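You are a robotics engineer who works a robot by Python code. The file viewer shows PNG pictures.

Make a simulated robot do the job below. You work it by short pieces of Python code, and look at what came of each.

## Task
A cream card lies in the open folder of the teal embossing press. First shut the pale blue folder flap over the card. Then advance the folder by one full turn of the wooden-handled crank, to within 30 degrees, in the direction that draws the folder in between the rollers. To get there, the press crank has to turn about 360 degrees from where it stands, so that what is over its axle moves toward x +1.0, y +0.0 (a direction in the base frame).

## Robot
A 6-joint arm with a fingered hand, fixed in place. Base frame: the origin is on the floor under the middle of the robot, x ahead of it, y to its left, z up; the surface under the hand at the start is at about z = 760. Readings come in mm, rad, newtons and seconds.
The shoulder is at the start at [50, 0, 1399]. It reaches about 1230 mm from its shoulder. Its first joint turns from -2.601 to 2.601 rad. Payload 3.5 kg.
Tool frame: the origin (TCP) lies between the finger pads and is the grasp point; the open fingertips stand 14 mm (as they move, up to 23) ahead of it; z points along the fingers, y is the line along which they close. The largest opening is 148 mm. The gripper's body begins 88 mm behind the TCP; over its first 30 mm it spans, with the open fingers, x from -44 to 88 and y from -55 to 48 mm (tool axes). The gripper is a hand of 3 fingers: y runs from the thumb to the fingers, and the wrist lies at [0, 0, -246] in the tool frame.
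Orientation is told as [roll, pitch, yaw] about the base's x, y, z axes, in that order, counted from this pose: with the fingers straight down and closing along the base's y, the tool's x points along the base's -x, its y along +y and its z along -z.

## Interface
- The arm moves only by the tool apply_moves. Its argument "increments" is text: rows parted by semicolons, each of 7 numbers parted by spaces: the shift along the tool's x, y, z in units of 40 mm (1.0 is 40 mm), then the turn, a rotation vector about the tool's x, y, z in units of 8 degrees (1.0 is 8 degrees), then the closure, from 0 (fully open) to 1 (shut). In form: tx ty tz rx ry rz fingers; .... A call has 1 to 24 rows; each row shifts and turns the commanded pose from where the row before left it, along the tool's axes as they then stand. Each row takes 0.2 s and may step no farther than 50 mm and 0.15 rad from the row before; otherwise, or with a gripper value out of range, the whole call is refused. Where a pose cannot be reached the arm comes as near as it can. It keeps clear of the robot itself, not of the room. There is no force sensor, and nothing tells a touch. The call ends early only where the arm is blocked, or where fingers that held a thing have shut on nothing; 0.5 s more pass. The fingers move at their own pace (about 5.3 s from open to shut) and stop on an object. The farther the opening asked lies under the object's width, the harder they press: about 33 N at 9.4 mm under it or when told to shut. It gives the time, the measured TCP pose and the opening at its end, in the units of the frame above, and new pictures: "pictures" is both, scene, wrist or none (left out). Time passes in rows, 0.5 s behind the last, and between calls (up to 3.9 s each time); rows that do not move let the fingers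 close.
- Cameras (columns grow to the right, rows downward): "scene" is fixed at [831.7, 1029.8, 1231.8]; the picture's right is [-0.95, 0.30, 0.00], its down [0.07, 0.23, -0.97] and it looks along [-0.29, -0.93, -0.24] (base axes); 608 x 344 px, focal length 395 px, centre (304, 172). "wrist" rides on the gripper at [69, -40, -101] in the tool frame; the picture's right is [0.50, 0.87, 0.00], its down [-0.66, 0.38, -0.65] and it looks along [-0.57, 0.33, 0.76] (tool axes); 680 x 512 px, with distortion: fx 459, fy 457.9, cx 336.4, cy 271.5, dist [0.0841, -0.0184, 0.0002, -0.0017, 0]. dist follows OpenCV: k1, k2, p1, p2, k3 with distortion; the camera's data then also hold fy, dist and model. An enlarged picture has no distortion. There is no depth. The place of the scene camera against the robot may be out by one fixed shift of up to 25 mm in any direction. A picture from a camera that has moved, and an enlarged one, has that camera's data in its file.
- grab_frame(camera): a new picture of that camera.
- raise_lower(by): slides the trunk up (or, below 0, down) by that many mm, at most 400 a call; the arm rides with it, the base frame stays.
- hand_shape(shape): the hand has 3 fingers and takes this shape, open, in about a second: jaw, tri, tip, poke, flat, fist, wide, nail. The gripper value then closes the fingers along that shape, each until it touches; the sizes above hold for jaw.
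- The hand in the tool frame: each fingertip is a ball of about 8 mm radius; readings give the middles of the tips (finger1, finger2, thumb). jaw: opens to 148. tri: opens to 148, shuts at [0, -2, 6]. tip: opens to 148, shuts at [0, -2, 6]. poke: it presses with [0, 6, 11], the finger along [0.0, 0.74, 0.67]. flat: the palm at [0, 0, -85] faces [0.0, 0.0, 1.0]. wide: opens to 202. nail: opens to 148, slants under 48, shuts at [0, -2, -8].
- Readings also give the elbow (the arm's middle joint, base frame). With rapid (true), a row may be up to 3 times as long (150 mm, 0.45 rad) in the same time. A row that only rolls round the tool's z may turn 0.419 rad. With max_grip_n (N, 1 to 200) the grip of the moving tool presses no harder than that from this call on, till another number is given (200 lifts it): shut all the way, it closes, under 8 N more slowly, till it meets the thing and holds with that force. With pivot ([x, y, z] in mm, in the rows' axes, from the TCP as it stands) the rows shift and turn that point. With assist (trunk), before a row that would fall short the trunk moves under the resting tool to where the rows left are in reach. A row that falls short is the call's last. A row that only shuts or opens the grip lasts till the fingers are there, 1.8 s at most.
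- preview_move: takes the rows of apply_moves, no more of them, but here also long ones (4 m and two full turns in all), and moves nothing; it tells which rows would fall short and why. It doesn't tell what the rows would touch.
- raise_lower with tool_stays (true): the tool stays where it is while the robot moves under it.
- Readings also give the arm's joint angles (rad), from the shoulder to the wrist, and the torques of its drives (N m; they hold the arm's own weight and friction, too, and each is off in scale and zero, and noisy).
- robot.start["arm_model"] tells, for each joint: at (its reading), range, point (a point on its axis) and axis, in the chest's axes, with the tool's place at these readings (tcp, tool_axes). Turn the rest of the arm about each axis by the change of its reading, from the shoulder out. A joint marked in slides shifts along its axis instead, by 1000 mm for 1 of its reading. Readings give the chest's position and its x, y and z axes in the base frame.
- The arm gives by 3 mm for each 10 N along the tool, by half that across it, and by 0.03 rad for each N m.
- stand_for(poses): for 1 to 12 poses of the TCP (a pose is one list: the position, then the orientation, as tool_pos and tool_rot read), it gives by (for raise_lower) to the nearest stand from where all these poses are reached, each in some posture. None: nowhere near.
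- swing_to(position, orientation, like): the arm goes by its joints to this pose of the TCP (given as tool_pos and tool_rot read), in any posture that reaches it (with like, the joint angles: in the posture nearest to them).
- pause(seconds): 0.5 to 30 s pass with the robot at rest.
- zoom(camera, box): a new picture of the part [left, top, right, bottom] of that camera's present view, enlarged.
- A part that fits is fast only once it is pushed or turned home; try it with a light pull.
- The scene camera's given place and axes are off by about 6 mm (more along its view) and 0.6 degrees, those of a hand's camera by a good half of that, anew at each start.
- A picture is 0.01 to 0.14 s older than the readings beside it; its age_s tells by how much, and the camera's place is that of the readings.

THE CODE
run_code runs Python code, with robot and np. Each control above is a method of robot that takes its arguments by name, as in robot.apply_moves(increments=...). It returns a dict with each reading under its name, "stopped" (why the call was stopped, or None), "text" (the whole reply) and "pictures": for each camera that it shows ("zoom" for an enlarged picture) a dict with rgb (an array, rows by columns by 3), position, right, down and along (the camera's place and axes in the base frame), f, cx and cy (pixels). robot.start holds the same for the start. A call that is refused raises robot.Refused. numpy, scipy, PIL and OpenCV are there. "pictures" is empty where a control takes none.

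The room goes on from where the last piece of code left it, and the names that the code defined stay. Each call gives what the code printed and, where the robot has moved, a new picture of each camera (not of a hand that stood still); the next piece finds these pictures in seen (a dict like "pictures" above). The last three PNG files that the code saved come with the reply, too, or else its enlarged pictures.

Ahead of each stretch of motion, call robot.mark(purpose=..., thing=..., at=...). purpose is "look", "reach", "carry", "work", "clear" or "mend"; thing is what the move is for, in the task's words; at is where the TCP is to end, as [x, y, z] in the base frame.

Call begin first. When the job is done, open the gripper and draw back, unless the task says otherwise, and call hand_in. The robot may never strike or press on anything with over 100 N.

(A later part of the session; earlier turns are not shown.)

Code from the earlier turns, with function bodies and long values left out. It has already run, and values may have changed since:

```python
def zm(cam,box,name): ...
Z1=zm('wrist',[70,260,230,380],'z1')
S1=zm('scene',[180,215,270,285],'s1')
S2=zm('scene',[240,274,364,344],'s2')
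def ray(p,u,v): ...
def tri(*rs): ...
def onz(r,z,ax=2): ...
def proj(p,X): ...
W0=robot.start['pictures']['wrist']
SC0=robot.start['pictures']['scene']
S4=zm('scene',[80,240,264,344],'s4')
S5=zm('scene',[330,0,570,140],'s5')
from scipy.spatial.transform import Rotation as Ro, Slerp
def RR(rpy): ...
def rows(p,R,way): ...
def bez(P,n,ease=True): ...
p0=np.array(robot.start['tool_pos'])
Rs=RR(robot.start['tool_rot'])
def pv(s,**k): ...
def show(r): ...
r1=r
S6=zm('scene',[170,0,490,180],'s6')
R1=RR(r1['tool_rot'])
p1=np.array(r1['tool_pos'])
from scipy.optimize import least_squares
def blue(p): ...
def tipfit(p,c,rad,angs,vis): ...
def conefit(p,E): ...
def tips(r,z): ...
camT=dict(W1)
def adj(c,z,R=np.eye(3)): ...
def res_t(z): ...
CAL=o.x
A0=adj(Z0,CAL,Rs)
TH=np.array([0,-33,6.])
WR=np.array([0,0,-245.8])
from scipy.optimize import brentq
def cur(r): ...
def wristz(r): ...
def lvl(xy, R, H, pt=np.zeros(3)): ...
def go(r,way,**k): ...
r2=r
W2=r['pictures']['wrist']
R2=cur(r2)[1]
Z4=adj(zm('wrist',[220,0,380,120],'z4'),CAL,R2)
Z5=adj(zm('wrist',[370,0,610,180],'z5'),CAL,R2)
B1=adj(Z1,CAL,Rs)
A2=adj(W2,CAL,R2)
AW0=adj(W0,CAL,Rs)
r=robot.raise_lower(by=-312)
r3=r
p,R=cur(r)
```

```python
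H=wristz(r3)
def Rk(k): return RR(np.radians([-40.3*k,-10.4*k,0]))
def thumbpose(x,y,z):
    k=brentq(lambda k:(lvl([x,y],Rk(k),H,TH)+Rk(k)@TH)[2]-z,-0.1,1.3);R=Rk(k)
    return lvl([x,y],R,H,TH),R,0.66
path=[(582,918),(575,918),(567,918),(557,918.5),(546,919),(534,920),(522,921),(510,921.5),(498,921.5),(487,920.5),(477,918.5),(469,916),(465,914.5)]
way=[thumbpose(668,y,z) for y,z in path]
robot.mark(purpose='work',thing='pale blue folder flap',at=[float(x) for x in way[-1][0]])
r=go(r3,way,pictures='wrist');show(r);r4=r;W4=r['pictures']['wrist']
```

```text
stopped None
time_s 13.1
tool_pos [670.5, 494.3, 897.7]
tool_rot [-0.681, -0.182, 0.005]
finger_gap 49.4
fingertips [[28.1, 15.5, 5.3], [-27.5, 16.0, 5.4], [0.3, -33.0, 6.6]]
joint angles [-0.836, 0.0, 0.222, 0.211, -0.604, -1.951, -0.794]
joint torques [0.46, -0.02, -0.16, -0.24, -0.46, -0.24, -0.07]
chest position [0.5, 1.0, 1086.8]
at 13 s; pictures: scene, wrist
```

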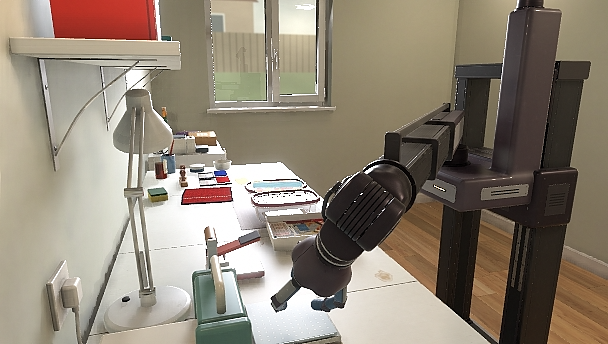

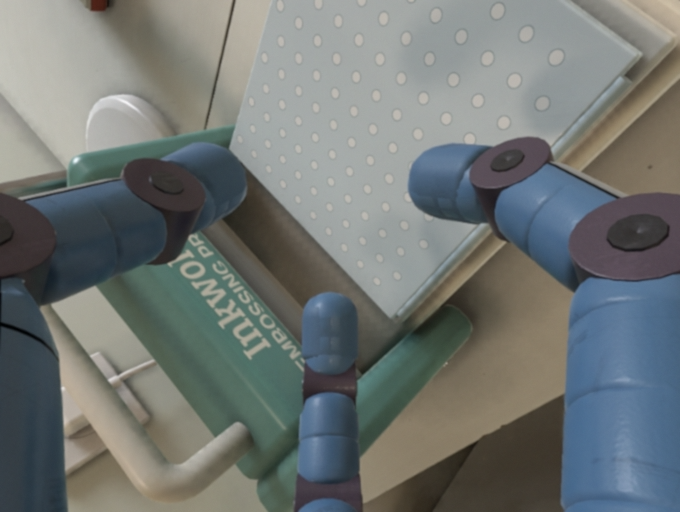

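```python
p4,R4=cur(r4);A4=adj(W4,CAL,R4)
for uv in [(640,55),(393,318),(271,2),(232,140)]: print(onz(ray(A4,*uv),825))
# arm model IK for the wrist joints
M=robot.start['arm_model'];AX=np.array(M['axis']);Q0=np.array(M['at']);PT=np.array(M['point'])
def fk(q):
    p=np.array(M['tcp']);R=np.array(M['tool_axes']).T
    for i in range(6,-1,-1):
        d=q[i]-Q0[i]
        if M['slides'][i]: p=p+1000*d*AX[i]
        else:
            Q=Ro.from_rotvec(AX[i]*d).as_matrix();p=PT[i]+Q@(p-PT[i]);R=Q@R
    return p,R
def ik(p,R,q):
    f=lambda z:np.array([z[0],0,z[1],z[1],z[2],z[3],z[4]])
    def res(z):
        P,Q=fk(f(z));return np.r_[(P-p)[:2]/200,Ro.from_matrix(Q.T@R).as_rotvec()]
    return f(least_squares(res,[q[0],q[2],q[4],q[5],q[6]]).x)
a=np.radians(40);Y=np.array([0,1.,0])
def Rg(b,roll=0):
    e=np.array([-np.sin(b),0,np.cos(b)]);z=np.cos(a)*Y-np.sin(a)*e;u=np.sin(a)*Y+np.cos(a)*e
    return np.c_[np.cross(-u,z),-u,z]@Ro.from_euler('z',roll,degrees=True).as_matrix(),e
OFF=6.8;LW=245.8*np.sin(a)+OFF
def crankpose(phi,C,Rr,H,yg,roll=0):
    h=np.array([C[0]+Rr*np.sin(phi),yg,C[1]+Rr*np.cos(phi)]);b=np.arccos((H-h[2])/LW);R,e=Rg(b,roll)
    return h+OFF*e,R,b
def spheres(r):
    S=[]
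    for an in np.radians([30,150,-90]):
        for rr,z,s in [(r,6,9.3),(r+15,-10,12),(r+28,-41,15),(41,-87,14)]: S.append([rr*np.cos(an),rr*np.sin(an),z,s])
    S+=[[0,0,-110,48],[0,0,-150,36],[0,0,-190,50],[0,0,-246,80],[69,-40,-108,25]]
    return np.array(S)
def dbox(P,lo,hi): return np.linalg.norm(np.maximum(0,np.maximum(np.array(lo)-P,P-np.array(hi))),axis=1)
def dseg(P,A,B):
    A=np.array(A,float);B=np.array(B,float);t=np.clip((P-A)@(B-A)/((B-A)@(B-A)),0,1);return np.linalg.norm(P-A-t[:,None]*(B-A),axis=1)
def clear(p,R,r=22):
    S=spheres(r);P=p+S[:,:3]@R.T;s=S[:,3]
    d=dict(table=P[:,2]-760,press=dbox(P,[752,353,760],[840,545,903]),carry=dbox(P,[786,388,890],[804,515,945]),bed=dbox(P,[590,368,760],[990,528,826]),stapler=dbox(P,[655,110,760],[815,177,850]),
      post=np.minimum(dseg(P,[926,252,780],[923,297,1030]),dseg(P,[923,297,1030],[915,220,1190]))-15,head=np.linalg.norm(P-[910,170,1120],axis=1)-85,
      lbase=np.hypot(np.maximum(0,np.hypot(P[:,0]-928,P[:,1]-254)-95),np.maximum(0,P[:,2]-778)))
    return {k:(v-s).min() for k,v in d.items()}
def summ(L): return {k:round(float(min(l[k] for l in L))) for k in L[0]}
C=[795,865];Rr=70;Hc=C[1]-Rr+LW*np.cos(np.radians(20));print('H',Hc)
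for roll in (0,-120):
    q=np.array(r4['joint angles']);L=[];QQ=[]
    for ph in np.radians(np.arange(0,361,10)):
        p,R,b=crankpose(ph,C,Rr,Hc,297,roll);q=ik(p,R,q);QQ.append(q);L.append(clear(p,R))
    print(roll,summ(L));print(np.array(QQ)[::6].round(2))
    p,R,b=crankpose(0,C,Rr,Hc,297,roll)
    for dp in ([-30,-45,137],[-30,-45,0],[0,0,0]):
        print(dp,[proj(adj(camT,CAL),R.T@(np.array(X)-p-dp)).round() for X in ([795,276,935],[795,337,935],[795,338,865])])
```

```text
[608.2 514.2 825. ]
[743.2 514.5 825. ]
[666.9 388.2 825. ]
[738.1 388.5 825. ]
H 949.8587075611764
0 {'table': 11, 'press': 28, 'carry': 63, 'bed': 43, 'stapler': -8, 'post': 15, 'head': 75, 'lbase': 12}
[[-0.19  0.    0.08  0.08  1.48 -0.69  0.14]
 [-0.17  0.    0.11  0.11  1.28 -0.75  0.45]
 [-0.16  0.    0.13  0.13  0.97 -0.98  1.04]
 [-0.16  0.    0.13  0.13  0.87 -1.23  1.4 ]
 [-0.19  0.    0.07  0.07  0.96 -0.96  1.06]
 [-0.2   0.    0.05  0.05  1.27 -0.72  0.47]
 [-0.19  0.    0.08  0.08  1.48 -0.69  0.14]]
[-30, -45, 137] [array([242., 379.]), array([191., 291.]), array([164., 354.])]
[-30, -45, 0] [array([366., 181.]), array([275.,  74.]), array([223., 205.])]
[0, 0, 0] [array([390., 301.]), array([272., 151.]), array([210., 288.])]
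-120 {'table': 11, 'press': 28, 'carry': 63, 'bed': 43, 'stapler': -8, 'post': 15, 'head': 75, 'lbase': 12}
[[-0.19  0.    0.08  0.08  4.62  0.69 -5.1 ]
 [-0.17  0.    0.11  0.11  4.42  0.75 -4.78]
 [-0.16  0.    0.13  0.13  4.12  0.98 -4.19]
 [-0.16  0.    0.13  0.13  4.02  1.23 -3.83]
 [-0.19  0.    0.07  0.07  4.1   0.96 -4.17]
 [-0.2   0.    0.05  0.05  4.41  0.72 -4.77]
 [-0.19  0.    0.08  0.08  4.62  0.69 -5.1 ]]
[-30, -45, 137] [array([-143., -370.]), array([  98., -441.]), array([  77., -304.])]
[-30, -45, 0] [array([303., 193.]), array([392.,  87.]), array([ 283., -115.])]
[0, 0, 0] [array([266., 301.]), array([386., 151.]), array([ 235., -101.])]
at 13 s; pictures: none, as the robot has not moved
```

```python
# calibrate the scene camera on fingertips and triangulated points
pairs=[(S6,(352,306),p1+R1@tips(33.8,4.3)[0]),(S6,(260,311),p1+R1@tips(33.8,4.3)[1]),(S6,(280,291),p1+R1@tips(33.8,4.3)[2]),
(S5,(258,305),p0+Rs@tips(82.3,4.1)[0]),(S5,(93,312),p0+Rs@tips(82.3,4.1)[1]),(S2,(106,134),[743.5,568.5,940.5]),(S2,(554,63),[608.5,568.5,940.5]),(S1,(240,120),[795,341.3,943.5]),(S4,(152,193),[973,223,779])]
o=least_squares(lambda z:np.r_[np.concatenate([(proj(adj(c,z),X)-uv)/c['f']*600 for c,uv,X in pairs]),z[:3]/15,z[3:]/0.5],np.zeros(6));SCAL=o.x;print(SCAL.round(2),o.fun.round(1))
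s1=adj(S1,SCAL)
for uv,z in [((497,300),762),((495,277),778),((468,207),778)]: print('base',onz(ray(s1,*uv),z))
for uv,y in [((478,105),157),((462,75),130),((370,112),130),((268,155),130),((211,165),130),((213,205),157)]: print('lever',onz(ray(s1,*uv),y,1))
def clear(p,R,r=22):
    S=spheres(r);P=p+S[:,:3]@R.T;s=S[:,3]
    d=dict(table=P[:,2]-760,press=dbox(P,[752,353,760],[840,545,903]),carry=dbox(P,[786,388,890],[804,515,945]),bed=dbox(P,[590,368,760],[990,528,826]),
      stapler=np.minimum(dbox(P,[660,110,760],[815,177,818]),dseg(P,[760,145,803],[668,145,840])-18),
      post=np.minimum(dseg(P,[926,252,780],[923,297,1030]),dseg(P,[923,297,1030],[915,220,1190]))-15,head=np.linalg.norm(P-[910,170,1120],axis=1)-85,
      lbase=np.hypot(np.maximum(0,np.hypot(P[:,0]-928,P[:,1]-254)-95),np.maximum(0,P[:,2]-778)))
    return {k:(v-s).min() for k,v in d.items()}
print(summ([clear(*crankpose(ph,C,Rr,Hc,297)[:2]) for ph in np.radians(np.arange(0,361,10))]))
pg,Rgr,b0=crankpose(0,C,Rr,Hc,297);pre=pg+[-24,-40,0];print(pg,pre,np.degrees(b0))
qa=np.array(r4['joint angles']);qb=ik(pre,Rgr,qa);H=wristz(r4)
pts,U=bez([p4,[680,330,p4[2]],[pre[0],pre[1],p4[2]]],22)
way=[];L=[];q=qa;Rp=R4
for xy,u_ in zip(pts,U):
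    qq=qa+(qb-qa)*u_;qq[5]=qa[5]+(qb[5]-qa[5])*(1-(1-u_)**2.2);qq[4]=qa[4]+(qb[4]-qa[4])*u_**1.45;qq[6]=qa[6]+(qb[6]-qa[6])*u_
    R=Ro.from_matrix(fk(qq)[1]).as_matrix() if u_<0.9999 else Rgr
    p=lvl(xy,R,H);way.append((p,R,0.66));L.append(clear(p,R,33));q=ik(p,R,q)
    print(p.round(),q.round(2),round(np.linalg.norm(Ro.from_matrix(Rp.T@R).as_rotvec()),3));Rp=R
print(summ(L))
```

```text
[-1.4  16.96 15.04  0.21  0.18  0.49] [ 0.4 -0.7 -0.3  0.1 -0.5  0.4  0.   0.4 -0.1  0.   1.2  0.4 -0.1  0.1
 -0.4 -1.  -0.2  0.3 -0.1  1.1  1.   0.4  0.4  1. ]
base [667.2 182.4 762. ]
base [669.1 188.3 778. ]
base [667.9 109.6 778. ]
lever [669.8 157.  856.2]
lever [672.7 130.  861.7]
lever [720.  130.  847.3]
lever [771.3 130.  830.5]
lever [799.1 130.  828.8]
lever [800.2 157.  820.2]
{'table': 11, 'press': 28, 'carry': 63, 'bed': 43, 'stapler': 13, 'post': 15, 'head': 75, 'lbase': 12}
[788.22769662 297.         935.61311245] [764.22769662 257.         935.61311245] 84.82698132027075
[671. 489. 893.] [-0.83  0.    0.21  0.21 -0.59 -1.91 -0.77] 0.052
[671. 482. 887.] [-0.82  0.    0.2   0.2  -0.57 -1.84 -0.73] 0.071
[672. 473. 879.] [-0.81  0.    0.19  0.19 -0.54 -1.77 -0.69] 0.089
[673. 463. 871.] [-0.79  0.    0.18  0.18 -0.5  -1.68 -0.65] 0.106
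[674. 451. 864.] [-0.77  0.    0.16  0.16 -0.45 -1.58 -0.6 ] 0.122
[676. 438. 859.] [-0.73  0.    0.15  0.15 -0.38 -1.48 -0.55] 0.137
[679. 425. 856.] [-0.69  0.    0.13  0.13 -0.3  -1.37 -0.5 ] 0.152
[681. 411. 856.] [-0.64  0.    0.12  0.12 -0.21 -1.27 -0.46] 0.166
[685. 396. 860.] [-0.59  0.    0.11  0.11 -0.1  -1.17 -0.42] 0.179
[689. 381. 868.] [-0.53  0.    0.09  0.09  0.03 -1.09 -0.38] 0.189
[694. 366. 880.] [-0.47  0.    0.09  0.09  0.17 -1.02 -0.34] 0.198
[699. 351. 894.] [-0.41  0.    0.08  0.08  0.32 -0.96 -0.31] 0.203
[706. 337. 912.] [-0.36  0.    0.07  0.07  0.47 -0.91 -0.27] 0.206
[712. 323. 931.] [-0.3   0.    0.07  0.07  0.62 -0.88 -0.22] 0.205
[720. 310. 952.] [-0.26  0.    0.06  0.06  0.76 -0.86 -0.17] 0.201
[727. 299. 972.] [-0.22  0.    0.06  0.06  0.9  -0.84 -0.11] 0.193
[735. 288. 993.] [-0.19  0.    0.06  0.06  1.03 -0.82 -0.06] 0.182
[ 742.  279. 1013.] [-0.17  0.    0.06  0.06  1.15 -0.8  -0.01] 0.167
[ 749.  272. 1032.] [-0.15  0.    0.06  0.06  1.26 -0.79  0.04] 0.149
[ 755.  265. 1048.] [-0.14  0.    0.06  0.06  1.35 -0.78  0.08] 0.128
[ 760.  260. 1061.] [-0.13  0.    0.06  0.06  1.43 -0.76  0.11] 0.103
[ 764.  257. 1071.] [-0.12  0.    0.06  0.06  1.49 -0.75  0.13] 0.076
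{'table': 71, 'press': 8, 'carry': 45, 'bed': 5, 'stapler': 128, 'post': 112, 'head': 48, 'lbase': 159}
at 13 s; pictures: none, as the robot has not moved
```

```python
def clear(p,R,r=22):
    S=spheres(r);P=p+S[:,:3]@R.T;s=S[:,3]
    d=dict(table=P[:,2]-760,press=dbox(P,[752,353,760],[840,545,903]),carry=dbox(P,[786,388,890],[804,515,945]),bed=dbox(P,[590,368,760],[990,528,826]),
      stapler=np.minimum(np.minimum(dbox(P,[660,110,760],[815,188,780]),dbox(P,[745,128,760],[815,168,828])),dseg(P,[775,148,815],[672,148,845])-18),
      post=np.minimum(dseg(P,[926,252,780],[923,297,1030]),dseg(P,[923,297,1030],[915,220,1190]))-15,head=np.linalg.norm(P-[910,170,1120],axis=1)-85,
      lbase=np.hypot(np.maximum(0,np.hypot(P[:,0]-928,P[:,1]-254)-95),np.maximum(0,P[:,2]-778)),
      crank0=np.minimum(dseg(P,[795,280,935],[795,340,935]),dseg(P,[795,342,865],[795,342,935]))-12)
    return {k:(v-s).min() for k,v in d.items()}
print(summ([clear(*crankpose(ph,C,Rr,Hc,297)[:2]) for ph in np.radians(np.arange(0,361,10))]))
w=Ro.from_matrix(Rgr@R4.T).as_rotvec();print(w,np.linalg.norm(w))
if w[2]<0: w=w*(1-2*np.pi/np.linalg.norm(w))
v=np.ones(24);v[[0,-1]]=0.4;v[[1,-2]]=0.8;U=np.cumsum(v)/v.sum()
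cv=bez([p4,[655,300,p4[2]],[pre[0],pre[1],p4[2]]],500,False)[0]
way=[];L=[];q=qa;Rp=R4
for u_ in U:
    xy=cv[min(499,int(round(u_*500))-1)];R=Ro.from_rotvec(w*u_).as_matrix()@R4
    p=lvl(xy,R,H);way.append((p,R,0.66));L.append(clear(p,R,33));q=ik(p,R,q)
    print(p.round(),q.round(2),round(np.linalg.norm(Ro.from_matrix(Rp.T@R).as_rotvec()),3));Rp=R
print(summ(L));print(robot.preview_move(increments=rows(p4,R4,way))['text'])
```

```text
{'table': 11, 'press': 28, 'carry': 63, 'bed': 43, 'stapler': 7, 'post': 15, 'head': 75, 'lbase': 12, 'crank0': -17}
[ 2.23056508  0.23681761 -2.03579625] 3.029186284086397
[670. 489. 905.] [-0.84  0.    0.22  0.22 -0.65 -1.96 -0.84] 0.058
[669. 480. 919.] [-0.86  0.    0.21  0.21 -0.75 -1.96 -0.93] 0.116
[669. 467. 939.] [-0.87  0.    0.2   0.2  -0.87 -1.95 -1.05] 0.145
[669. 455. 960.] [-0.89  0.    0.19  0.19 -0.99 -1.93 -1.17] 0.145
[669. 443. 981.] [-0.9   0.    0.18  0.18 -1.11 -1.89 -1.29] 0.145
[ 669.  431. 1003.] [-0.91  0.    0.17  0.17 -1.22 -1.84 -1.4 ] 0.145
[ 670.  419. 1025.] [-0.91  0.    0.16  0.16 -1.32 -1.77 -1.5 ] 0.145
[ 671.  406. 1045.] [-0.91  0.    0.15  0.15 -1.41 -1.69 -1.6 ] 0.145
[ 672.  394. 1065.] [-0.9   0.    0.13  0.13 -1.49 -1.6  -1.69] 0.145
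[ 674.  382. 1083.] [-0.89  0.    0.12  0.12 -1.56 -1.49 -1.77] 0.145
[ 676.  370. 1099.] [-0.87  0.    0.1   0.1  -1.63 -1.37 -1.84] 0.145
[ 679.  358. 1113.] [-0.84  0.    0.08  0.08 -1.69 -1.24 -1.91] 0.145
[ 683.  347. 1124.] [-0.8   0.    0.07  0.07 -1.75 -1.09 -1.96] 0.145
[ 687.  335. 1133.] [-0.75  0.    0.05  0.05 -1.81 -0.94 -2.  ] 0.145
[ 692.  324. 1138.] [-0.7   0.    0.04  0.04 -1.88 -0.77 -2.03] 0.145
[ 698.  313. 1141.] [-0.63  0.    0.03  0.03 -1.98 -0.59 -2.02] 0.145
[ 705.  303. 1140.] [-0.55  0.    0.03  0.03 -2.15 -0.42 -1.93] 0.145
[ 713.  293. 1136.] [-0.47  0.    0.02  0.02 -2.52 -0.26 -1.65] 0.145
[ 721.  284. 1129.] [-0.38  0.    0.02  0.02 -3.41 -0.19 -0.85] 0.145
[ 730.  276. 1119.] [-0.31  0.    0.03  0.03 -4.18 -0.28 -0.16] 0.145
[ 740.  269. 1107.] [-0.24  0.    0.04  0.04 -4.5  -0.43  0.06] 0.145
[ 751.  263. 1092.] [-0.18  0.    0.05  0.05 -4.66 -0.58  0.13] 0.145
[ 760.  259. 1078.] [-0.14  0.    0.06  0.06 -4.76 -0.7   0.13] 0.116
[ 764.  257. 1071.] [-0.12  0.    0.06  0.06 -4.8  -0.75  0.13] 0.058
{'table': 115, 'press': 26, 'carry': 59, 'bed': 49, 'stapler': 164, 'post': 112, 'head': 48, 'lbase': 240, 'crank0': 83}
would fall short: row 19, 20, 21, 22, 23, 24 (row 19: joint 4 at its end (1 is at the shoulder); short by 6.0 mm and 0.07 rad; another posture of the arm reaches the last pose; with assist the robot looks for a place from which the rows are in reach)
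fingertips at the last pose, as now bent (base frame): [[783.0, 251.0, 1098.0], [778.0, 251.0, 1042.0], [743.0, 282.0, 1074.0]]
at 13 s; pictures: scene, wrist
```

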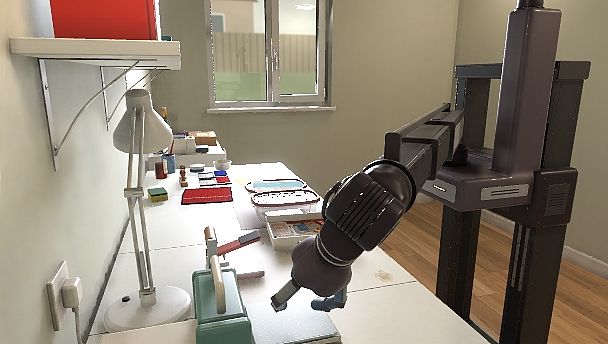

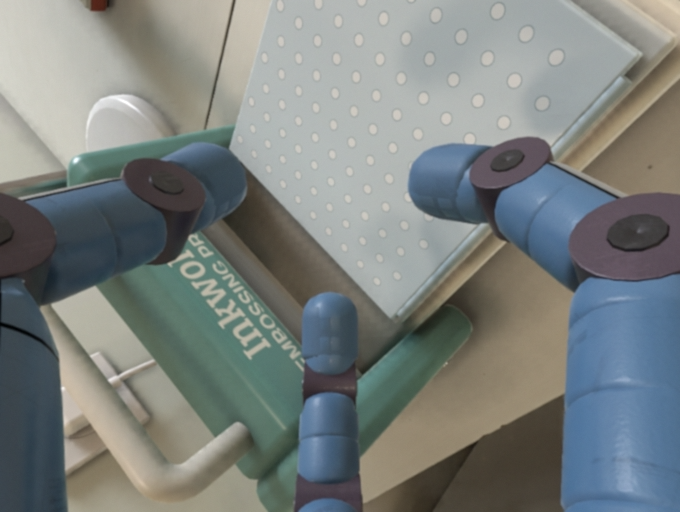

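```python
w=Ro.from_matrix(Rgr@R4.T).as_rotvec()
def Rt(u_): return Ro.from_euler('y',-24*np.sin(np.pi*u_**0.75),degrees=True).as_matrix()@Ro.from_rotvec(w*u_).as_matrix()@R4
uu=np.linspace(0,1,300);RS=[Rt(x) for x in uu];sa=np.r_[0,np.cumsum([np.linalg.norm(Ro.from_matrix(x.T@y).as_rotvec()) for x,y in zip(RS,RS[1:])])];print(sa[-1])
cv=bez([p4,[640,270,p4[2]],[pre[0],pre[1],p4[2]]],500,False)[0]
way=[];L=[];q=qa;Rp=R4
for u_ in U:
    xy=cv[min(499,int(round((1-(1-min(u_,1))**1.3)*500))-1)];R=Rt(np.interp(u_*sa[-1],sa,uu))
    p=lvl(xy,R,H);way.append((p,R,0.66));L.append(clear(p,R,33));q=ik(p,R,q)
    print(p.round(),q.round(2),round(np.linalg.norm(Ro.from_matrix(Rp.T@R).as_rotvec()),3));Rp=R
print(summ(L));print(robot.preview_move(increments=rows(p4,R4,way))['text'])
print(summ([clear(way[-1][0]+[0,0,d],Rgr,33) for d in np.linspace(0,Hc-H,15)]))
```

```text
3.1938734460460827
[670. 487. 895.] [-0.83  0.    0.21  0.21 -0.6  -1.92 -0.75] 0.057
[668. 474. 888.] [-0.82  0.    0.2   0.2  -0.57 -1.86 -0.65] 0.114
[666. 458. 877.] [-0.8   0.    0.19  0.19 -0.52 -1.78 -0.55] 0.142
[665. 442. 867.] [-0.77  0.    0.17  0.17 -0.46 -1.69 -0.46] 0.143
[665. 427. 859.] [-0.73  0.    0.15  0.15 -0.39 -1.6  -0.39] 0.143
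[664. 411. 853.] [-0.69  0.    0.14  0.14 -0.32 -1.51 -0.33] 0.143
[665. 396. 849.] [-0.65  0.    0.13  0.13 -0.23 -1.41 -0.3 ] 0.143
[666. 381. 849.] [-0.6   0.    0.11  0.11 -0.13 -1.33 -0.29] 0.143
[668. 366. 852.] [-0.54  0.    0.1   0.1  -0.01 -1.26 -0.3 ] 0.143
[670. 352. 858.] [-0.48  0.    0.09  0.09  0.11 -1.2  -0.31] 0.143
[673. 338. 867.] [-0.42  0.    0.08  0.08  0.25 -1.16 -0.34] 0.143
[678. 325. 880.] [-0.36  0.    0.08  0.08  0.39 -1.14 -0.37] 0.143
[683. 313. 894.] [-0.3   0.    0.08  0.08  0.54 -1.13 -0.38] 0.143
[689. 301. 911.] [-0.24  0.    0.07  0.07  0.67 -1.13 -0.39] 0.143
[697. 291. 930.] [-0.2   0.    0.07  0.07  0.8  -1.14 -0.38] 0.143
[705. 282. 949.] [-0.16  0.    0.07  0.07  0.91 -1.14 -0.35] 0.143
[714. 275. 969.] [-0.13  0.    0.07  0.07  1.02 -1.13 -0.3 ] 0.143
[723. 269. 989.] [-0.1   0.    0.07  0.07  1.12 -1.11 -0.24] 0.143
[ 732.  265. 1009.] [-0.09  0.    0.07  0.07  1.21 -1.07 -0.18] 0.143
[ 742.  261. 1027.] [-0.09  0.    0.07  0.07  1.29 -1.02 -0.11] 0.143
[ 751.  259. 1043.] [-0.09  0.    0.07  0.07  1.36 -0.96 -0.03] 0.143
[ 758.  258. 1057.] [-0.1   0.    0.07  0.07  1.42 -0.87  0.04] 0.143
[ 763.  257. 1067.] [-0.11  0.    0.06  0.06  1.47 -0.8   0.1 ] 0.114
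[ 764.  257. 1071.] [-0.12  0.    0.06  0.06  1.49 -0.75  0.13] 0.057
{'table': 67, 'press': 22, 'carry': 53, 'bed': 2, 'stapler': 100, 'post': 112, 'head': 48, 'lbase': 152, 'crank0': 39}
every row is in reach
fingertips at the last pose, as now bent (base frame): [[783.0, 250.0, 1098.0], [778.0, 251.0, 1042.0], [743.0, 282.0, 1073.0]]
{'table': 108, 'press': 69, 'carry': 104, 'bed': 131, 'stapler': 36, 'post': 112, 'head': 48, 'lbase': 119, 'crank0': 12}
at 13 s; pictures: scene, wrist
```

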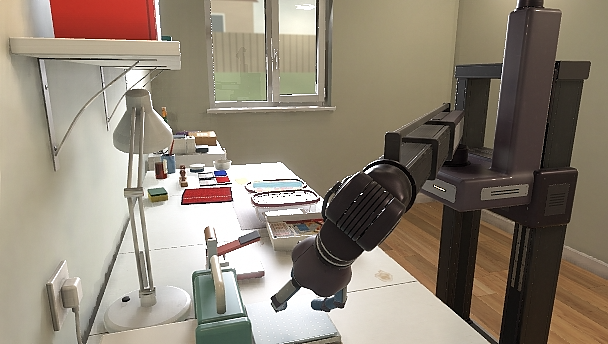

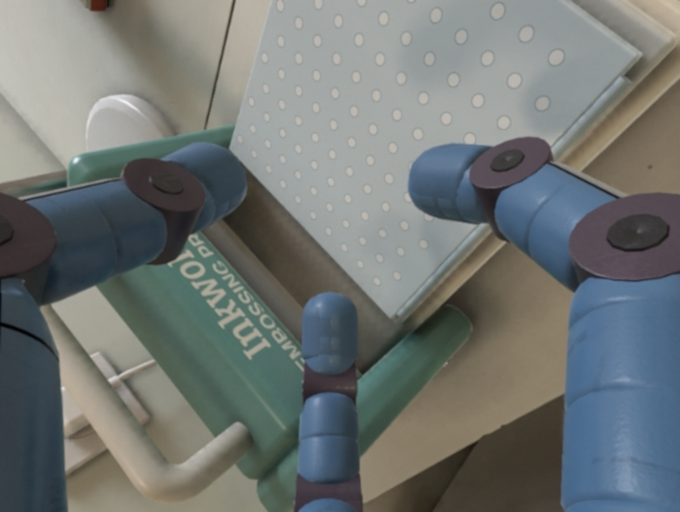

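```python
def build(bul,ex,pw,cx):
    def Rt(u_): return Ro.from_euler('y',-bul*np.sin(np.pi*u_**pw),degrees=True).as_matrix()@Ro.from_rotvec(w*u_).as_matrix()@R4
    uu=np.linspace(0,1,120);RS=[Rt(x) for x in uu];sa=np.r_[0,np.cumsum([np.linalg.norm(Ro.from_matrix(x.T@y).as_rotvec()) for x,y in zip(RS,RS[1:])])]
    cv=bez([p4,[cx,270,p4[2]],[pre[0],pre[1],p4[2]]],500,False)[0];way=[];L=[]
    for u_ in U:
        xy=cv[min(499,int(round((1-(1-min(u_,1))**ex)*500))-1)];R=Rt(np.interp(u_*sa[-1],sa,uu))
        p=lvl(xy,R,H);way.append((p,R,0.66));L.append(clear(p,R,33))
    return way,sa[-1],summ(L)
best=None
for bul in (28,32,36,40):
  for pw in (0.65,0.75,0.85):
    for ex in (1.6,2.0):
        wy,tot,c=build(bul,ex,pw,625);m=min(c.values())
        if tot<3.33 and (best is None or m>best[0]): best=(m,wy,tot,c,(bul,pw,ex))
print(best[0],best[2:]);print(np.array([x[0] for x in best[1]]).round())
assert best[0]>=18
robot.mark(purpose='reach',thing='wooden-handled crank',at=[float(x) for x in pg])
r=go(r4,best[1],pictures='wrist');show(r);r5=r;W5=r['pictures']['wrist']
```

```text
9 (np.float64(3.308151910906125), {'table': 75, 'press': 24, 'carry': 56, 'bed': 9, 'stapler': 84, 'post': 112, 'head': 48, 'lbase': 157, 'crank0': 33}, (32, 0.75, 1.6))
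[[ 669.  486.  896.]
 [ 666.  470.  891.]
 [ 663.  450.  882.]
 [ 661.  431.  874.]
 [ 660.  412.  867.]
 [ 659.  394.  862.]
 [ 660.  376.  860.]
 [ 662.  359.  860.]
 [ 665.  343.  863.]
 [ 669.  328.  869.]
 [ 675.  314.  878.]
 [ 682.  302.  890.]
 [ 690.  291.  904.]
 [ 699.  282.  920.]
 [ 709.  275.  939.]
 [ 718.  269.  958.]
 [ 728.  265.  977.]
 [ 736.  262.  997.]
 [ 744.  260. 1015.]
 [ 751.  259. 1032.]
 [ 757.  258. 1047.]
 [ 761.  257. 1060.]
 [ 764.  257. 1068.]
 [ 764.  257. 1071.]]
Traceback (most recent call last):
  File "code20", line 16, in <module>
    assert best[0]>=18
           ^^^^^^^^^^^
AssertionError
at 13 s; pictures: none, as the robot has not moved
```

```python
def build(bul,pw,P,knots):
    def Rt(u_): return Ro.from_euler('y',-bul*np.sin(np.pi*u_**pw),degrees=True).as_matrix()@Ro.from_rotvec(w*u_).as_matrix()@R4
    uu=np.linspace(0,1,120);RS=[Rt(x) for x in uu];sa=np.r_[0,np.cumsum([np.linalg.norm(Ro.from_matrix(x.T@y).as_rotvec()) for x,y in zip(RS,RS[1:])])]
    cv=bez([p4]+[[x,y,p4[2]] for x,y in P]+[[pre[0],pre[1],p4[2]]],1000,False)[0];way=[];L=[]
    sp=np.interp(np.arange(24),[0,2,5,10,20,23],knots);S=np.cumsum(sp)/sp.sum()
    for u_,s_ in zip(U,S):
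        xy=cv[min(999,int(round(s_*1000))-1)];R=Rt(np.interp(u_*sa[-1],sa,uu))
        p=lvl(xy,R,H);way.append((p,R,0.66));L.append(clear(p,R,33))
    return way,sa[-1],summ(L)
best=None
for P in ([(650,250),(650,255)],[(660,280),(660,255)]):
  for kn in ([12,32,30,8,5,2],[14,38,32,6,4,2]):
    for bul,pw in ((32,.75),(33,.7),(30,.6)):
        wy,tot,c=build(bul,pw,P,kn);m=min(c.values())
        if tot<3.34 and (best is None or m>best[0]): best=(m,wy,tot,c,(bul,pw,P,kn))
print(best[0],best[2:]);print(np.array([x[0] for x in best[1]]).round())
assert best[0]>=18
robot.mark(purpose='reach',thing='wooden-handled crank',at=[float(x) for x in pg])
r=go(r4,best[1],pictures='wrist');show(r);r5=r;W5=r['pictures']['wrist']
```

```text
18 (np.float64(3.3311190746746258), {'table': 74, 'press': 26, 'carry': 55, 'bed': 18, 'stapler': 37, 'post': 112, 'head': 48, 'lbase': 123, 'crank0': 27}, (30, 0.6, [(650, 250), (650, 255)], [14, 38, 32, 6, 4, 2]))
[[ 669.  480.  899.]
 [ 667.  454.  897.]
 [ 664.  416.  891.]
 [ 662.  380.  883.]
 [ 660.  346.  875.]
 [ 661.  314.  867.]
 [ 665.  288.  862.]
 [ 676.  269.  859.]
 [ 690.  261.  859.]
 [ 701.  258.  862.]
 [ 707.  258.  869.]
 [ 713.  257.  880.]
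 [ 718.  257.  893.]
 [ 724.  257.  909.]
 [ 729.  257.  926.]
 [ 734.  257.  946.]
 [ 739.  257.  966.]
 [ 743.  257.  986.]
 [ 748.  257. 1006.]
 [ 752.  257. 1025.]
 [ 756.  257. 1042.]
 [ 759.  257. 1057.]
 [ 762.  257. 1067.]
 [ 764.  257. 1071.]]
stopped None
time_s 18.4
tool_pos [763.0, 255.6, 1071.1]
tool_rot [-0.891, 1.478, 3.126]
finger_gap 49.4
fingertips [[28.1, 15.5, 5.3], [-27.5, 16.0, 5.4], [0.3, -33.0, 6.6]]
joint angles [-0.119, 0.0, 0.065, 0.056, 1.484, -0.759, 0.136]
joint torques [-0.55, 0.0, -0.23, -0.3, 0.77, 0.14, 0.03]
chest position [0.6, 0.9, 1086.6]
at 18 s; pictures: scene, wrist
```

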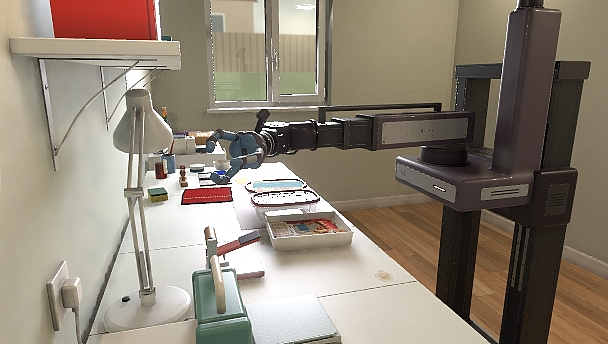

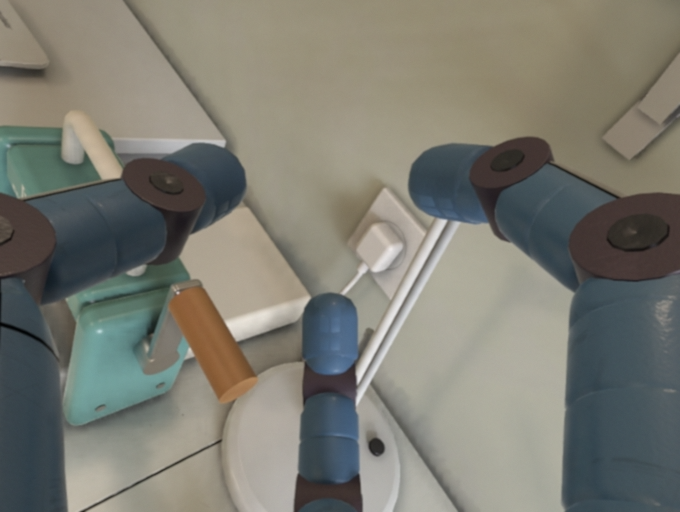

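```python
p5,R5=cur(r5)
Z6r=zm('wrist',[110,270,290,405],'z6');Z6=adj(Z6r,CAL,R5)
S7=zm('scene',[150,210,390,344],'s7')
print(R5.T@(W5['position']-p5),[(R5.T@W5[k]).round(4) for k in('right','down','along')])
for X in ([795,276,935],[795,337,935],[795,338,865]): print(proj(Z6,X))
sc=adj(SC0,SCAL);print('platform tip',onz(ray(sc,458,200),130,1),onz(ray(sc,397,170),-130,1))
```

```text
z6 {'f': 1755.1, 'cx': 851.7, 'cy': 5.7} (513, 680, 3)
s7 {'f': 1001.2, 'cx': 390.1, 'cy': -91.7} (344, 608, 3)
[  69.03301411  -39.87504857 -101.12108319] [array([ 0.498 ,  0.8672, -0.0009]), array([-0.6548,  0.3754, -0.656 ]), array([-0.5685,  0.3272,  0.7547])]
[477.45838673 434.38433316]
[283.51817023  95.74994331]
[189.51456075 333.81559757]
platform tip [ 82.  130.  886.9] [ 135.  -130.   918.4]
at 18 s; pictures: z6.png, s7.png
```

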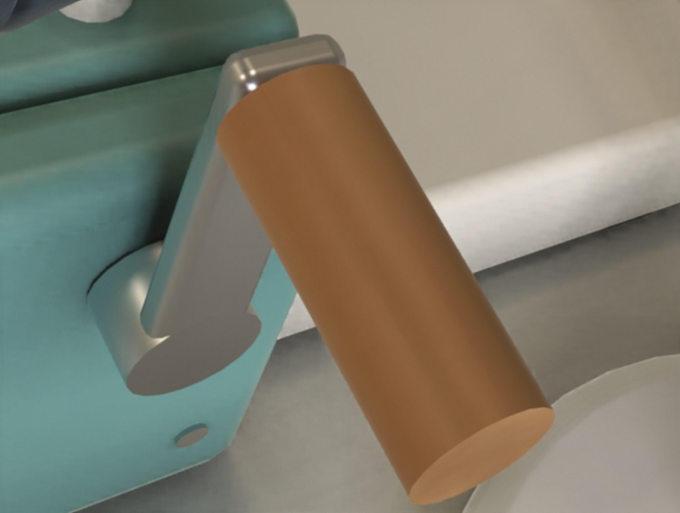

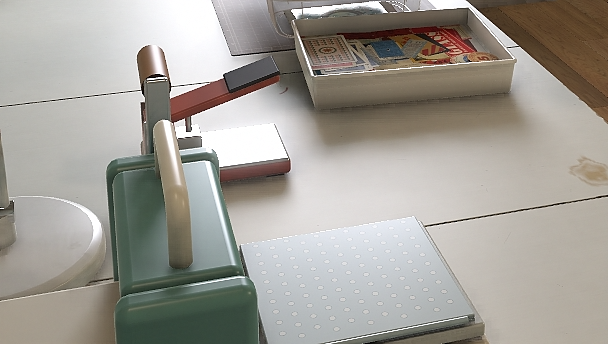

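```python
for nm,a_,b_ in [('hend',(108,285),(482,454.5)),('hroot',(367,368),(287,107)),('hub',(444,168),(194,353))]:
    print(nm,tri(ray(B1,*a_),ray(Z6,*b_)), onz(ray(Z6,*b_),793,0),onz(ray(B1,*a_),793,0))
print('dia',np.linalg.norm(np.array([411,497])-[553,412])/Z6['f']*((np.array([793,275,933])-Z6['position'])@Z6['along']))
```

```text
hend (array([794.8, 274.2, 935.7]), [1.5, 1.5]) [793.  272.4 937. ] [793.  275.6 938.2]
hroot (array([795.5, 336.1, 934.8]), [1.0, 1.0]) [793.  333.1 937.9] [793.  336.5 937.6]
hub (array([795.6, 336.1, 863.8]), [1.4, 1.4]) [793.  332.9 867.9] [793.  337.  867.5]
dia 22.6882323805717
at 18 s; pictures: none, as the robot has not moved
```

```python
r=robot.raise_lower(by=float(950.5-wristz(r5)));show(r);r6=r;print(wristz(r6))
p6,R6=cur(r6)
W6=robot.grab_frame(camera='wrist')['pictures']['wrist']
Z7r=zm('wrist',[150,40,450,265],'z7');Z7=adj(Z7r,CAL,R6)
for X in ([795,274.5,935],[795,336,935],[795.5,336,864.5]): print(proj(Z7,X))
```

```text
stopped None
time_s 20.4
tool_pos [763.2, 255.5, 938.2]
tool_rot [-0.885, 1.476, 3.13]
finger_gap 49.4
fingertips [[28.1, 15.5, 5.3], [-27.5, 16.0, 5.4], [0.3, -33.0, 6.6]]
joint angles [-0.12, 0.0, 0.065, 0.056, 1.484, -0.757, 0.136]
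joint torques [0.25, 0.01, -0.14, -0.23, 0.78, 0.07, -0.04]
chest position [0.2, 1.5, 950.8]
952.9341480129497
z7 {'f': 1051.8, 'cx': 420.7, 'cy': 524.5} (513, 680, 3)
[467.21866003 350.95233199]
[259.02655645 102.61299194]
[147.94006059 400.93663791]
at 20 s; pictures: scene, wrist, z7.png
```

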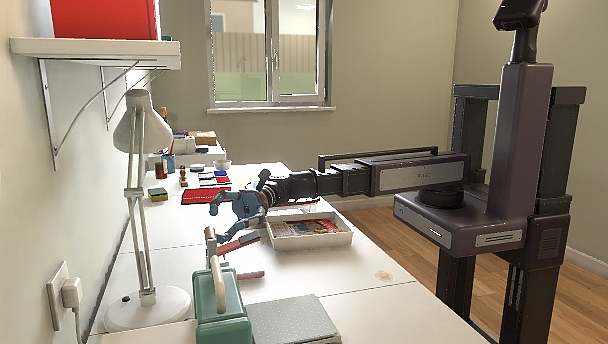

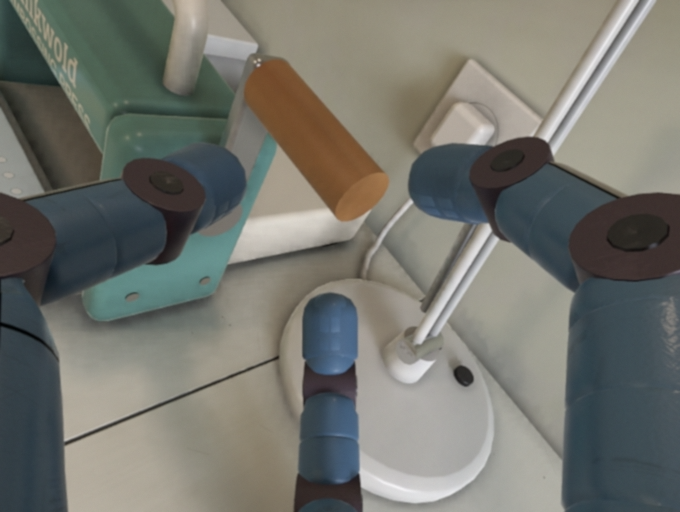

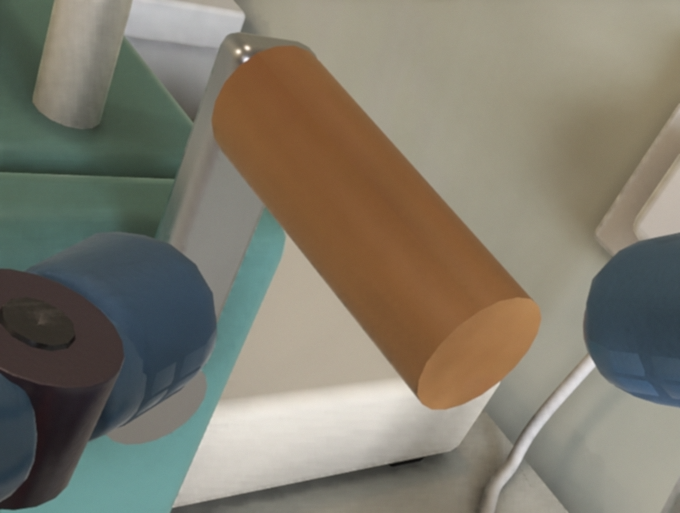

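```python
for nm,a_,b_,c_ in [('hend',(108,285),(482,454.5),(479.5,353.5)),('hroot',(367,368),(287,107),(266,101)),('hub',(444,168),(194,353),(155,403))]:
    print(nm,tri(ray(B1,*a_),ray(Z6,*b_),ray(Z7,*c_)),tri(ray(Z6,*b_),ray(Z7,*c_)),tri(ray(B1,*a_),ray(Z7,*c_)))
for rr in (robot.start,r1,r2,r3,r4,r5,r6):
    P,Q=fk(rr['joint angles']);print((P+rr['chest position']).round(1),rr['tool_pos'],round(wristz(rr)-rr['chest position'][2],1),np.degrees(Ro.from_matrix(Q@cur(rr)[1].T).as_rotvec()).round(2))
print(R6.T@(W6['position']-p6),W6['position']-W5['position'],W6['along']-W5['along'])
A5=adj(W5,CAL,R5);A6=adj(W6,CAL,R6)
print('screws',tri(ray(A5,101,407),ray(A6,132,297)),tri(ray(Z6,191,436),ray(A6,205,281)))
print('lamp pivot',tri(ray(A6,420,344),ray(B1,110,190)),'knob',tri(ray(A6,464,374),ray(B1,18,196)))
for uv in [(280,360),(300,300),(370,280),(492,420),(430,500)]: print(onz(ray(A6,*uv),772))
```

```text
hend (array([795.6, 273.9, 935.3]), [1.6, 1.6, 1.0]) (array([793. , 271.8, 937.5]), [0.5, 0.5]) (array([799.2, 275.1, 933.5]), [0.0, 0.0])
hroot (array([795.6, 335.9, 935.2]), [0.9, 1.2, 0.6]) (array([793.7, 333.5, 937. ]), [0.3, 0.3]) (array([796.8, 336.7, 934.9]), [0.1, 0.1])
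hub (array([796.4, 336.1, 863.5]), [1.3, 1.7, 1.0]) (array([793.4, 332.3, 868.2]), [0.7, 0.7]) (array([798.7, 337.3, 862.2]), [0.1, 0.1])
[ 443.7  345.8 1153.7] [442.8, 345.3, 1153.0] -0.5 [-0.    0.02 -0.1 ]
[ 675.9  625.2 1153.7] [674.6, 624.9, 1152.9] -0.6 [-0.02  0.1  -0.05]
[ 670.   614.7 1214.5] [670.3, 614.8, 1213.5] -1.2 [0.12 0.05 0.02]
[670.2 614.9 902.3] [669.7, 615.4, 902.0] -0.0 [-0.02  0.02 -0.05]
[670.8 494.  899.1] [670.5, 494.3, 897.7] -1.3 [ 0.01  0.05 -0.07]
[ 764.6  255.8 1072. ] [763.0, 255.6, 1071.1] -1.2 [-0.03  0.09 -0.08]
[764.3 256.8 936.3] [763.2, 255.5, 938.2] 2.1 [ 0.   -0.04 -0.03]
[  67.52443384  -38.8958933  -100.58513965] [ 1.200e+00 -1.000e-01 -1.343e+02] [0.0008 0.0014 0.0017]
screws (array([773.2, 351.5, 790.4]), [0.6, 0.6]) (array([814.9, 348.7, 794.6]), [0.7, 0.7])
lamp pivot (array([932. , 251.6, 800.2]), [1.5, 1.5]) knob (array([982.9, 221.4, 774.1]), [1.6, 1.6])
[846.6 290.4 772. ]
[889.6 328.2 772. ]
[967.9 327.1 772. ]
[979.6 183.9 772. ]
[885.6 172.9 772. ]
at 20 s; pictures: none, as the robot has not moved
```

```python
def cur(r):
    P,Q=fk(r['joint angles']);P=P+np.array([0.2,0.6,HW+0.5]);R=RR(r['tool_rot'])
    R=Ro.from_matrix(np.array([Q,R])).mean().as_matrix();p=(P-[0.4,0,0.4]+np.array(r['tool_pos']))/2
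    p[2]=HW-(R@WR)[2]
    return p,R
HW=950.5;C=[795.6,865.2];Rr=70.2;YG=298
p,R=cur(r6);pg,Rgr,b0=crankpose(0,C,Rr,HW,YG);print(p,pg,np.degrees(Ro.from_matrix(Rgr@R.T).as_rotvec()))
pts,u=bez([p,[pg[0],277,pg[2]],pg],7);sl=Slerp([0,1],Ro.from_matrix(np.array([R,Rgr])))
way=[(lvl(q,sl(min(x,1)).as_matrix(),HW),sl(min(x,1)).as_matrix(),0.66) for q,x in zip(pts,u)]
print(summ([clear(q,Q,33) for q,Q,_ in way]))
way+=[(way[-1][0],way[-1][1],1.0)]
robot.mark(purpose='reach',thing='wooden-handled crank',at=[float(x) for x in pg])
r=go(r6,way,max_grip_n=20,pictures='wrist');show(r);r7=r;W7=r['pictures']['wrist'];print(r['text'])
```

```text
[763.5546672  255.68107658 935.82421134] [788.82860537 298.         936.02306886] [-0.06826638 -0.15419783 -0.02564136]
{'table': 108, 'press': 36, 'carry': 58, 'bed': 101, 'stapler': 21, 'post': 92, 'head': 90, 'lbase': 103, 'crank0': 6}
stopped None
time_s 24.7
tool_pos [790.1, 297.9, 938.0]
tool_rot [-0.876, 1.476, -3.14]
finger_gap 21.1
fingertips [[13.7, 7.7, 5.9], [-15.9, 9.0, 5.4], [0.3, -18.0, 4.2]]
joint angles [-0.183, 0.0, 0.082, 0.072, 1.475, -0.7, 0.147]
joint torques [2.24, -0.05, 1.3, 0.9, 0.71, 0.54, -0.03]
chest position [0.1, 1.6, 950.8]
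time_s: 24.7
tool_pos: [790.1, 297.9, 938.0]
tool_rot: [-0.876, 1.476, -3.14]
finger_gap: 21.1
shape: jaw
fingertips: [[13.7, 7.7, 5.9], [-15.9, 9.0, 5.4], [0.3, -18.0, 4.2]]
joint angles: [-0.183, 0.0, 0.082, 0.072, 1.475, -0.7, 0.147]
joint torques: [2.24, -0.05, 1.3, 0.9, 0.71, 0.54, -0.03]
elbow: [538.5, 90.9, 951.9]
joints allow a turn about the tool's z of: [2.793, -3.142]
trunk travel left (down, up): [-467.0, 503.0]
chest position: [0.1, 1.6, 950.8]
chest axes: [[1.0, 0.0001, 0.0001], [-0.0001, 1.0, -0.0002], [-0.0001, 0.0002, 1.0]]
at 25 s; pictures: scene, wrist
```

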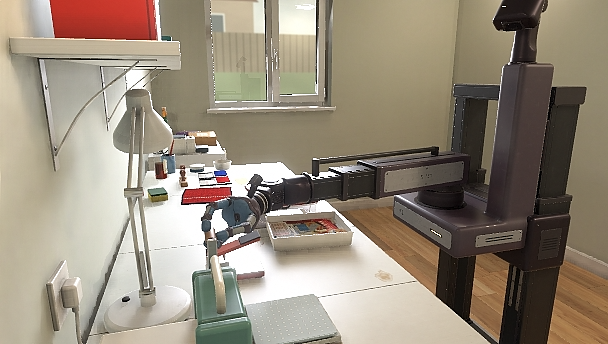

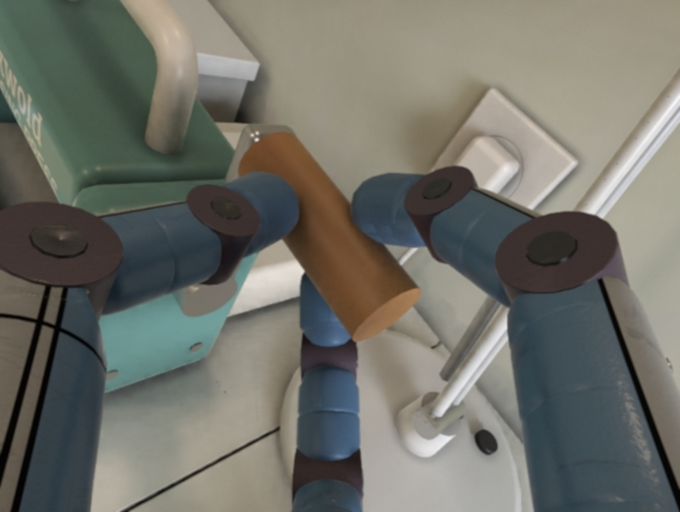

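```python
cT=adj(camT,CAL)
for rr in (18,20,22): print(rr,[proj(cT,x).round() for x in tips(rr+1.5,4.5)])
Z8r=zm('wrist',[160,110,480,350],'z8')
p7,R7=cur(r7);print(p7)
def tcam(z):
    c=dict(cT);c.pop('dist');c.update(f=z['f'],cx=z['cx'],cy=z['cy']);return c
Z8=adj(Z8r,CAL,R7)
for X in ([795.3,274,935.5],[795.3,336,935.5],[795.6,336,865.2]): print(proj(Z8,X),proj(tcam(Z8r),R7.T@(np.array(X)-p7)))
```

```text
18 [array([392., 206.]), array([329., 288.]), array([263., 206.])]
20 [array([399., 203.]), array([329., 293.]), array([256., 203.])]
22 [array([406., 199.]), array([329., 297.]), array([249., 199.])]
z8 {'f': 986.2, 'cx': 373.6, 'cy': 344.4} (513, 680, 3)
[790.02379662 297.77266421 935.48637508]
[466.01809869 440.24331977] [496.05704659 426.31902621]
[214.69310779 106.37370709] [237.0327389   91.18950569]
[ 93.23938702 399.12452832] [109.17923746 390.39293366]
at 25 s; pictures: z8.png
```

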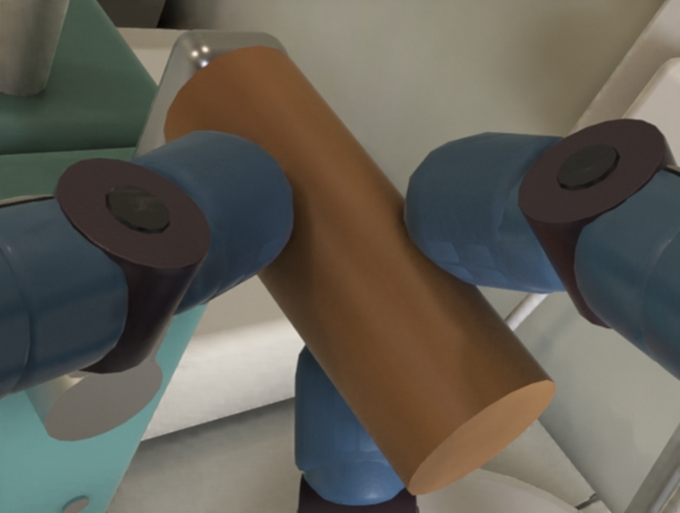

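```python
def turn(a0,a1,n,**k):
    v=np.ones(n);v[[0,-1]]=0.45;v[[1,-2]]=0.85;ph=a0+(a1-a0)*np.cumsum(v)/v.sum()
    P=[crankpose(np.radians(x),C,Rr,HW,YG)[:2] for x in np.r_[a0,ph]]
    s=rows(P[0][0],P[0][1],[(p,R,1.0) for p,R in P[1:]])
    t=robot.preview_move(increments=s)['text'];assert t.startswith('every'),t
    robot.mark(purpose='work',thing='wooden-handled crank',at=[float(x) for x in P[-1][0]])
    r=robot.apply_moves(increments=s,pictures='wrist',**k);show(r);print('aim',P[-1][0].round(1),'is',cur(r)[0].round(1),np.degrees(Ro.from_matrix(cur(r)[1]@P[-1][1].T).as_rotvec()).round(2))
    p,R=cur(r);h=[C[0]+Rr*np.sin(np.radians(a1)),C[1]+Rr*np.cos(np.radians(a1))]
    print('expect end, root, hub, screws',[proj(cT,R.T@(np.array(X)-p)).round() for X in ([h[0],274,h[1]],[h[0],336,h[1]],[C[0],336,C[1]],[774,351,792],[817,351,792])])
    return r
r8=turn(0,75,13)
```

```text
stopped None
time_s 28.0
tool_pos [852.7, 295.5, 888.1]
tool_rot [-0.872, 1.148, -3.14]
finger_gap 18.8
fingertips [[14.0, 1.7, 3.9], [-15.8, 4.0, 4.0], [0.2, -10.2, 2.5]]
joint angles [-0.162, 0.0, 0.119, 0.11, 1.19, -0.794, 0.606]
joint torques [3.12, 0.01, 9.94, 8.68, 0.5, 2.11, -0.1]
chest position [-0.2, 1.1, 952.5]
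aim [857.2 298.  886.1] is [853.2 296.1 885.5] [-0.03  0.22  0.06]
expect end, root, hub, screws [array([404., 297.]), array([284., 146.]), array([ 64., 260.]), array([ 44., 358.]), array([156., 311.])]
at 28 s; pictures: scene, wrist
```

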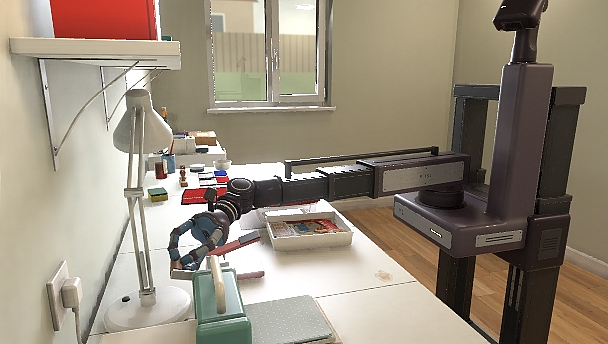

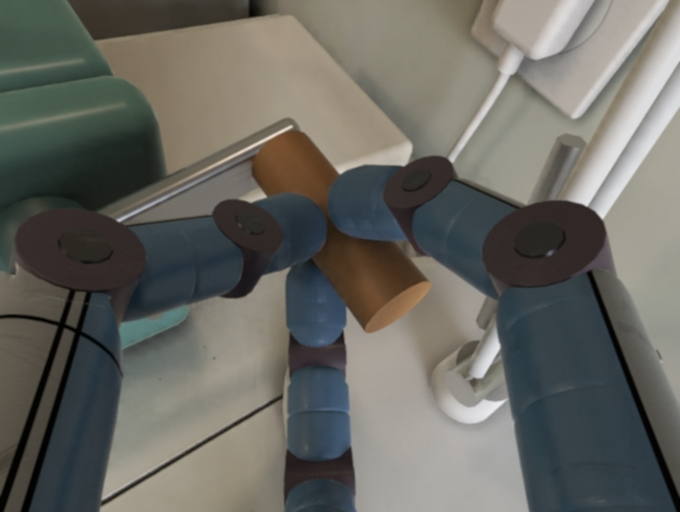

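```python
Z9r=zm('wrist',[160,110,480,350],'z9');p8,R8=cur(r8)
S8=zm('scene',[130,170,330,300],'s8')
S9=zm('scene',[150,210,390,344],'s9')
```

```text
z9 {'f': 986.2, 'cx': 373.6, 'cy': 344.4} (513, 680, 3)
s8 {'f': 1045.8, 'cx': 499.8, 'cy': 5.3} (344, 608, 3)
s9 {'f': 1001.2, 'cx': 390.1, 'cy': -91.7} (344, 608, 3)
at 28 s; pictures: z9.png, s8.png, s9.png
```

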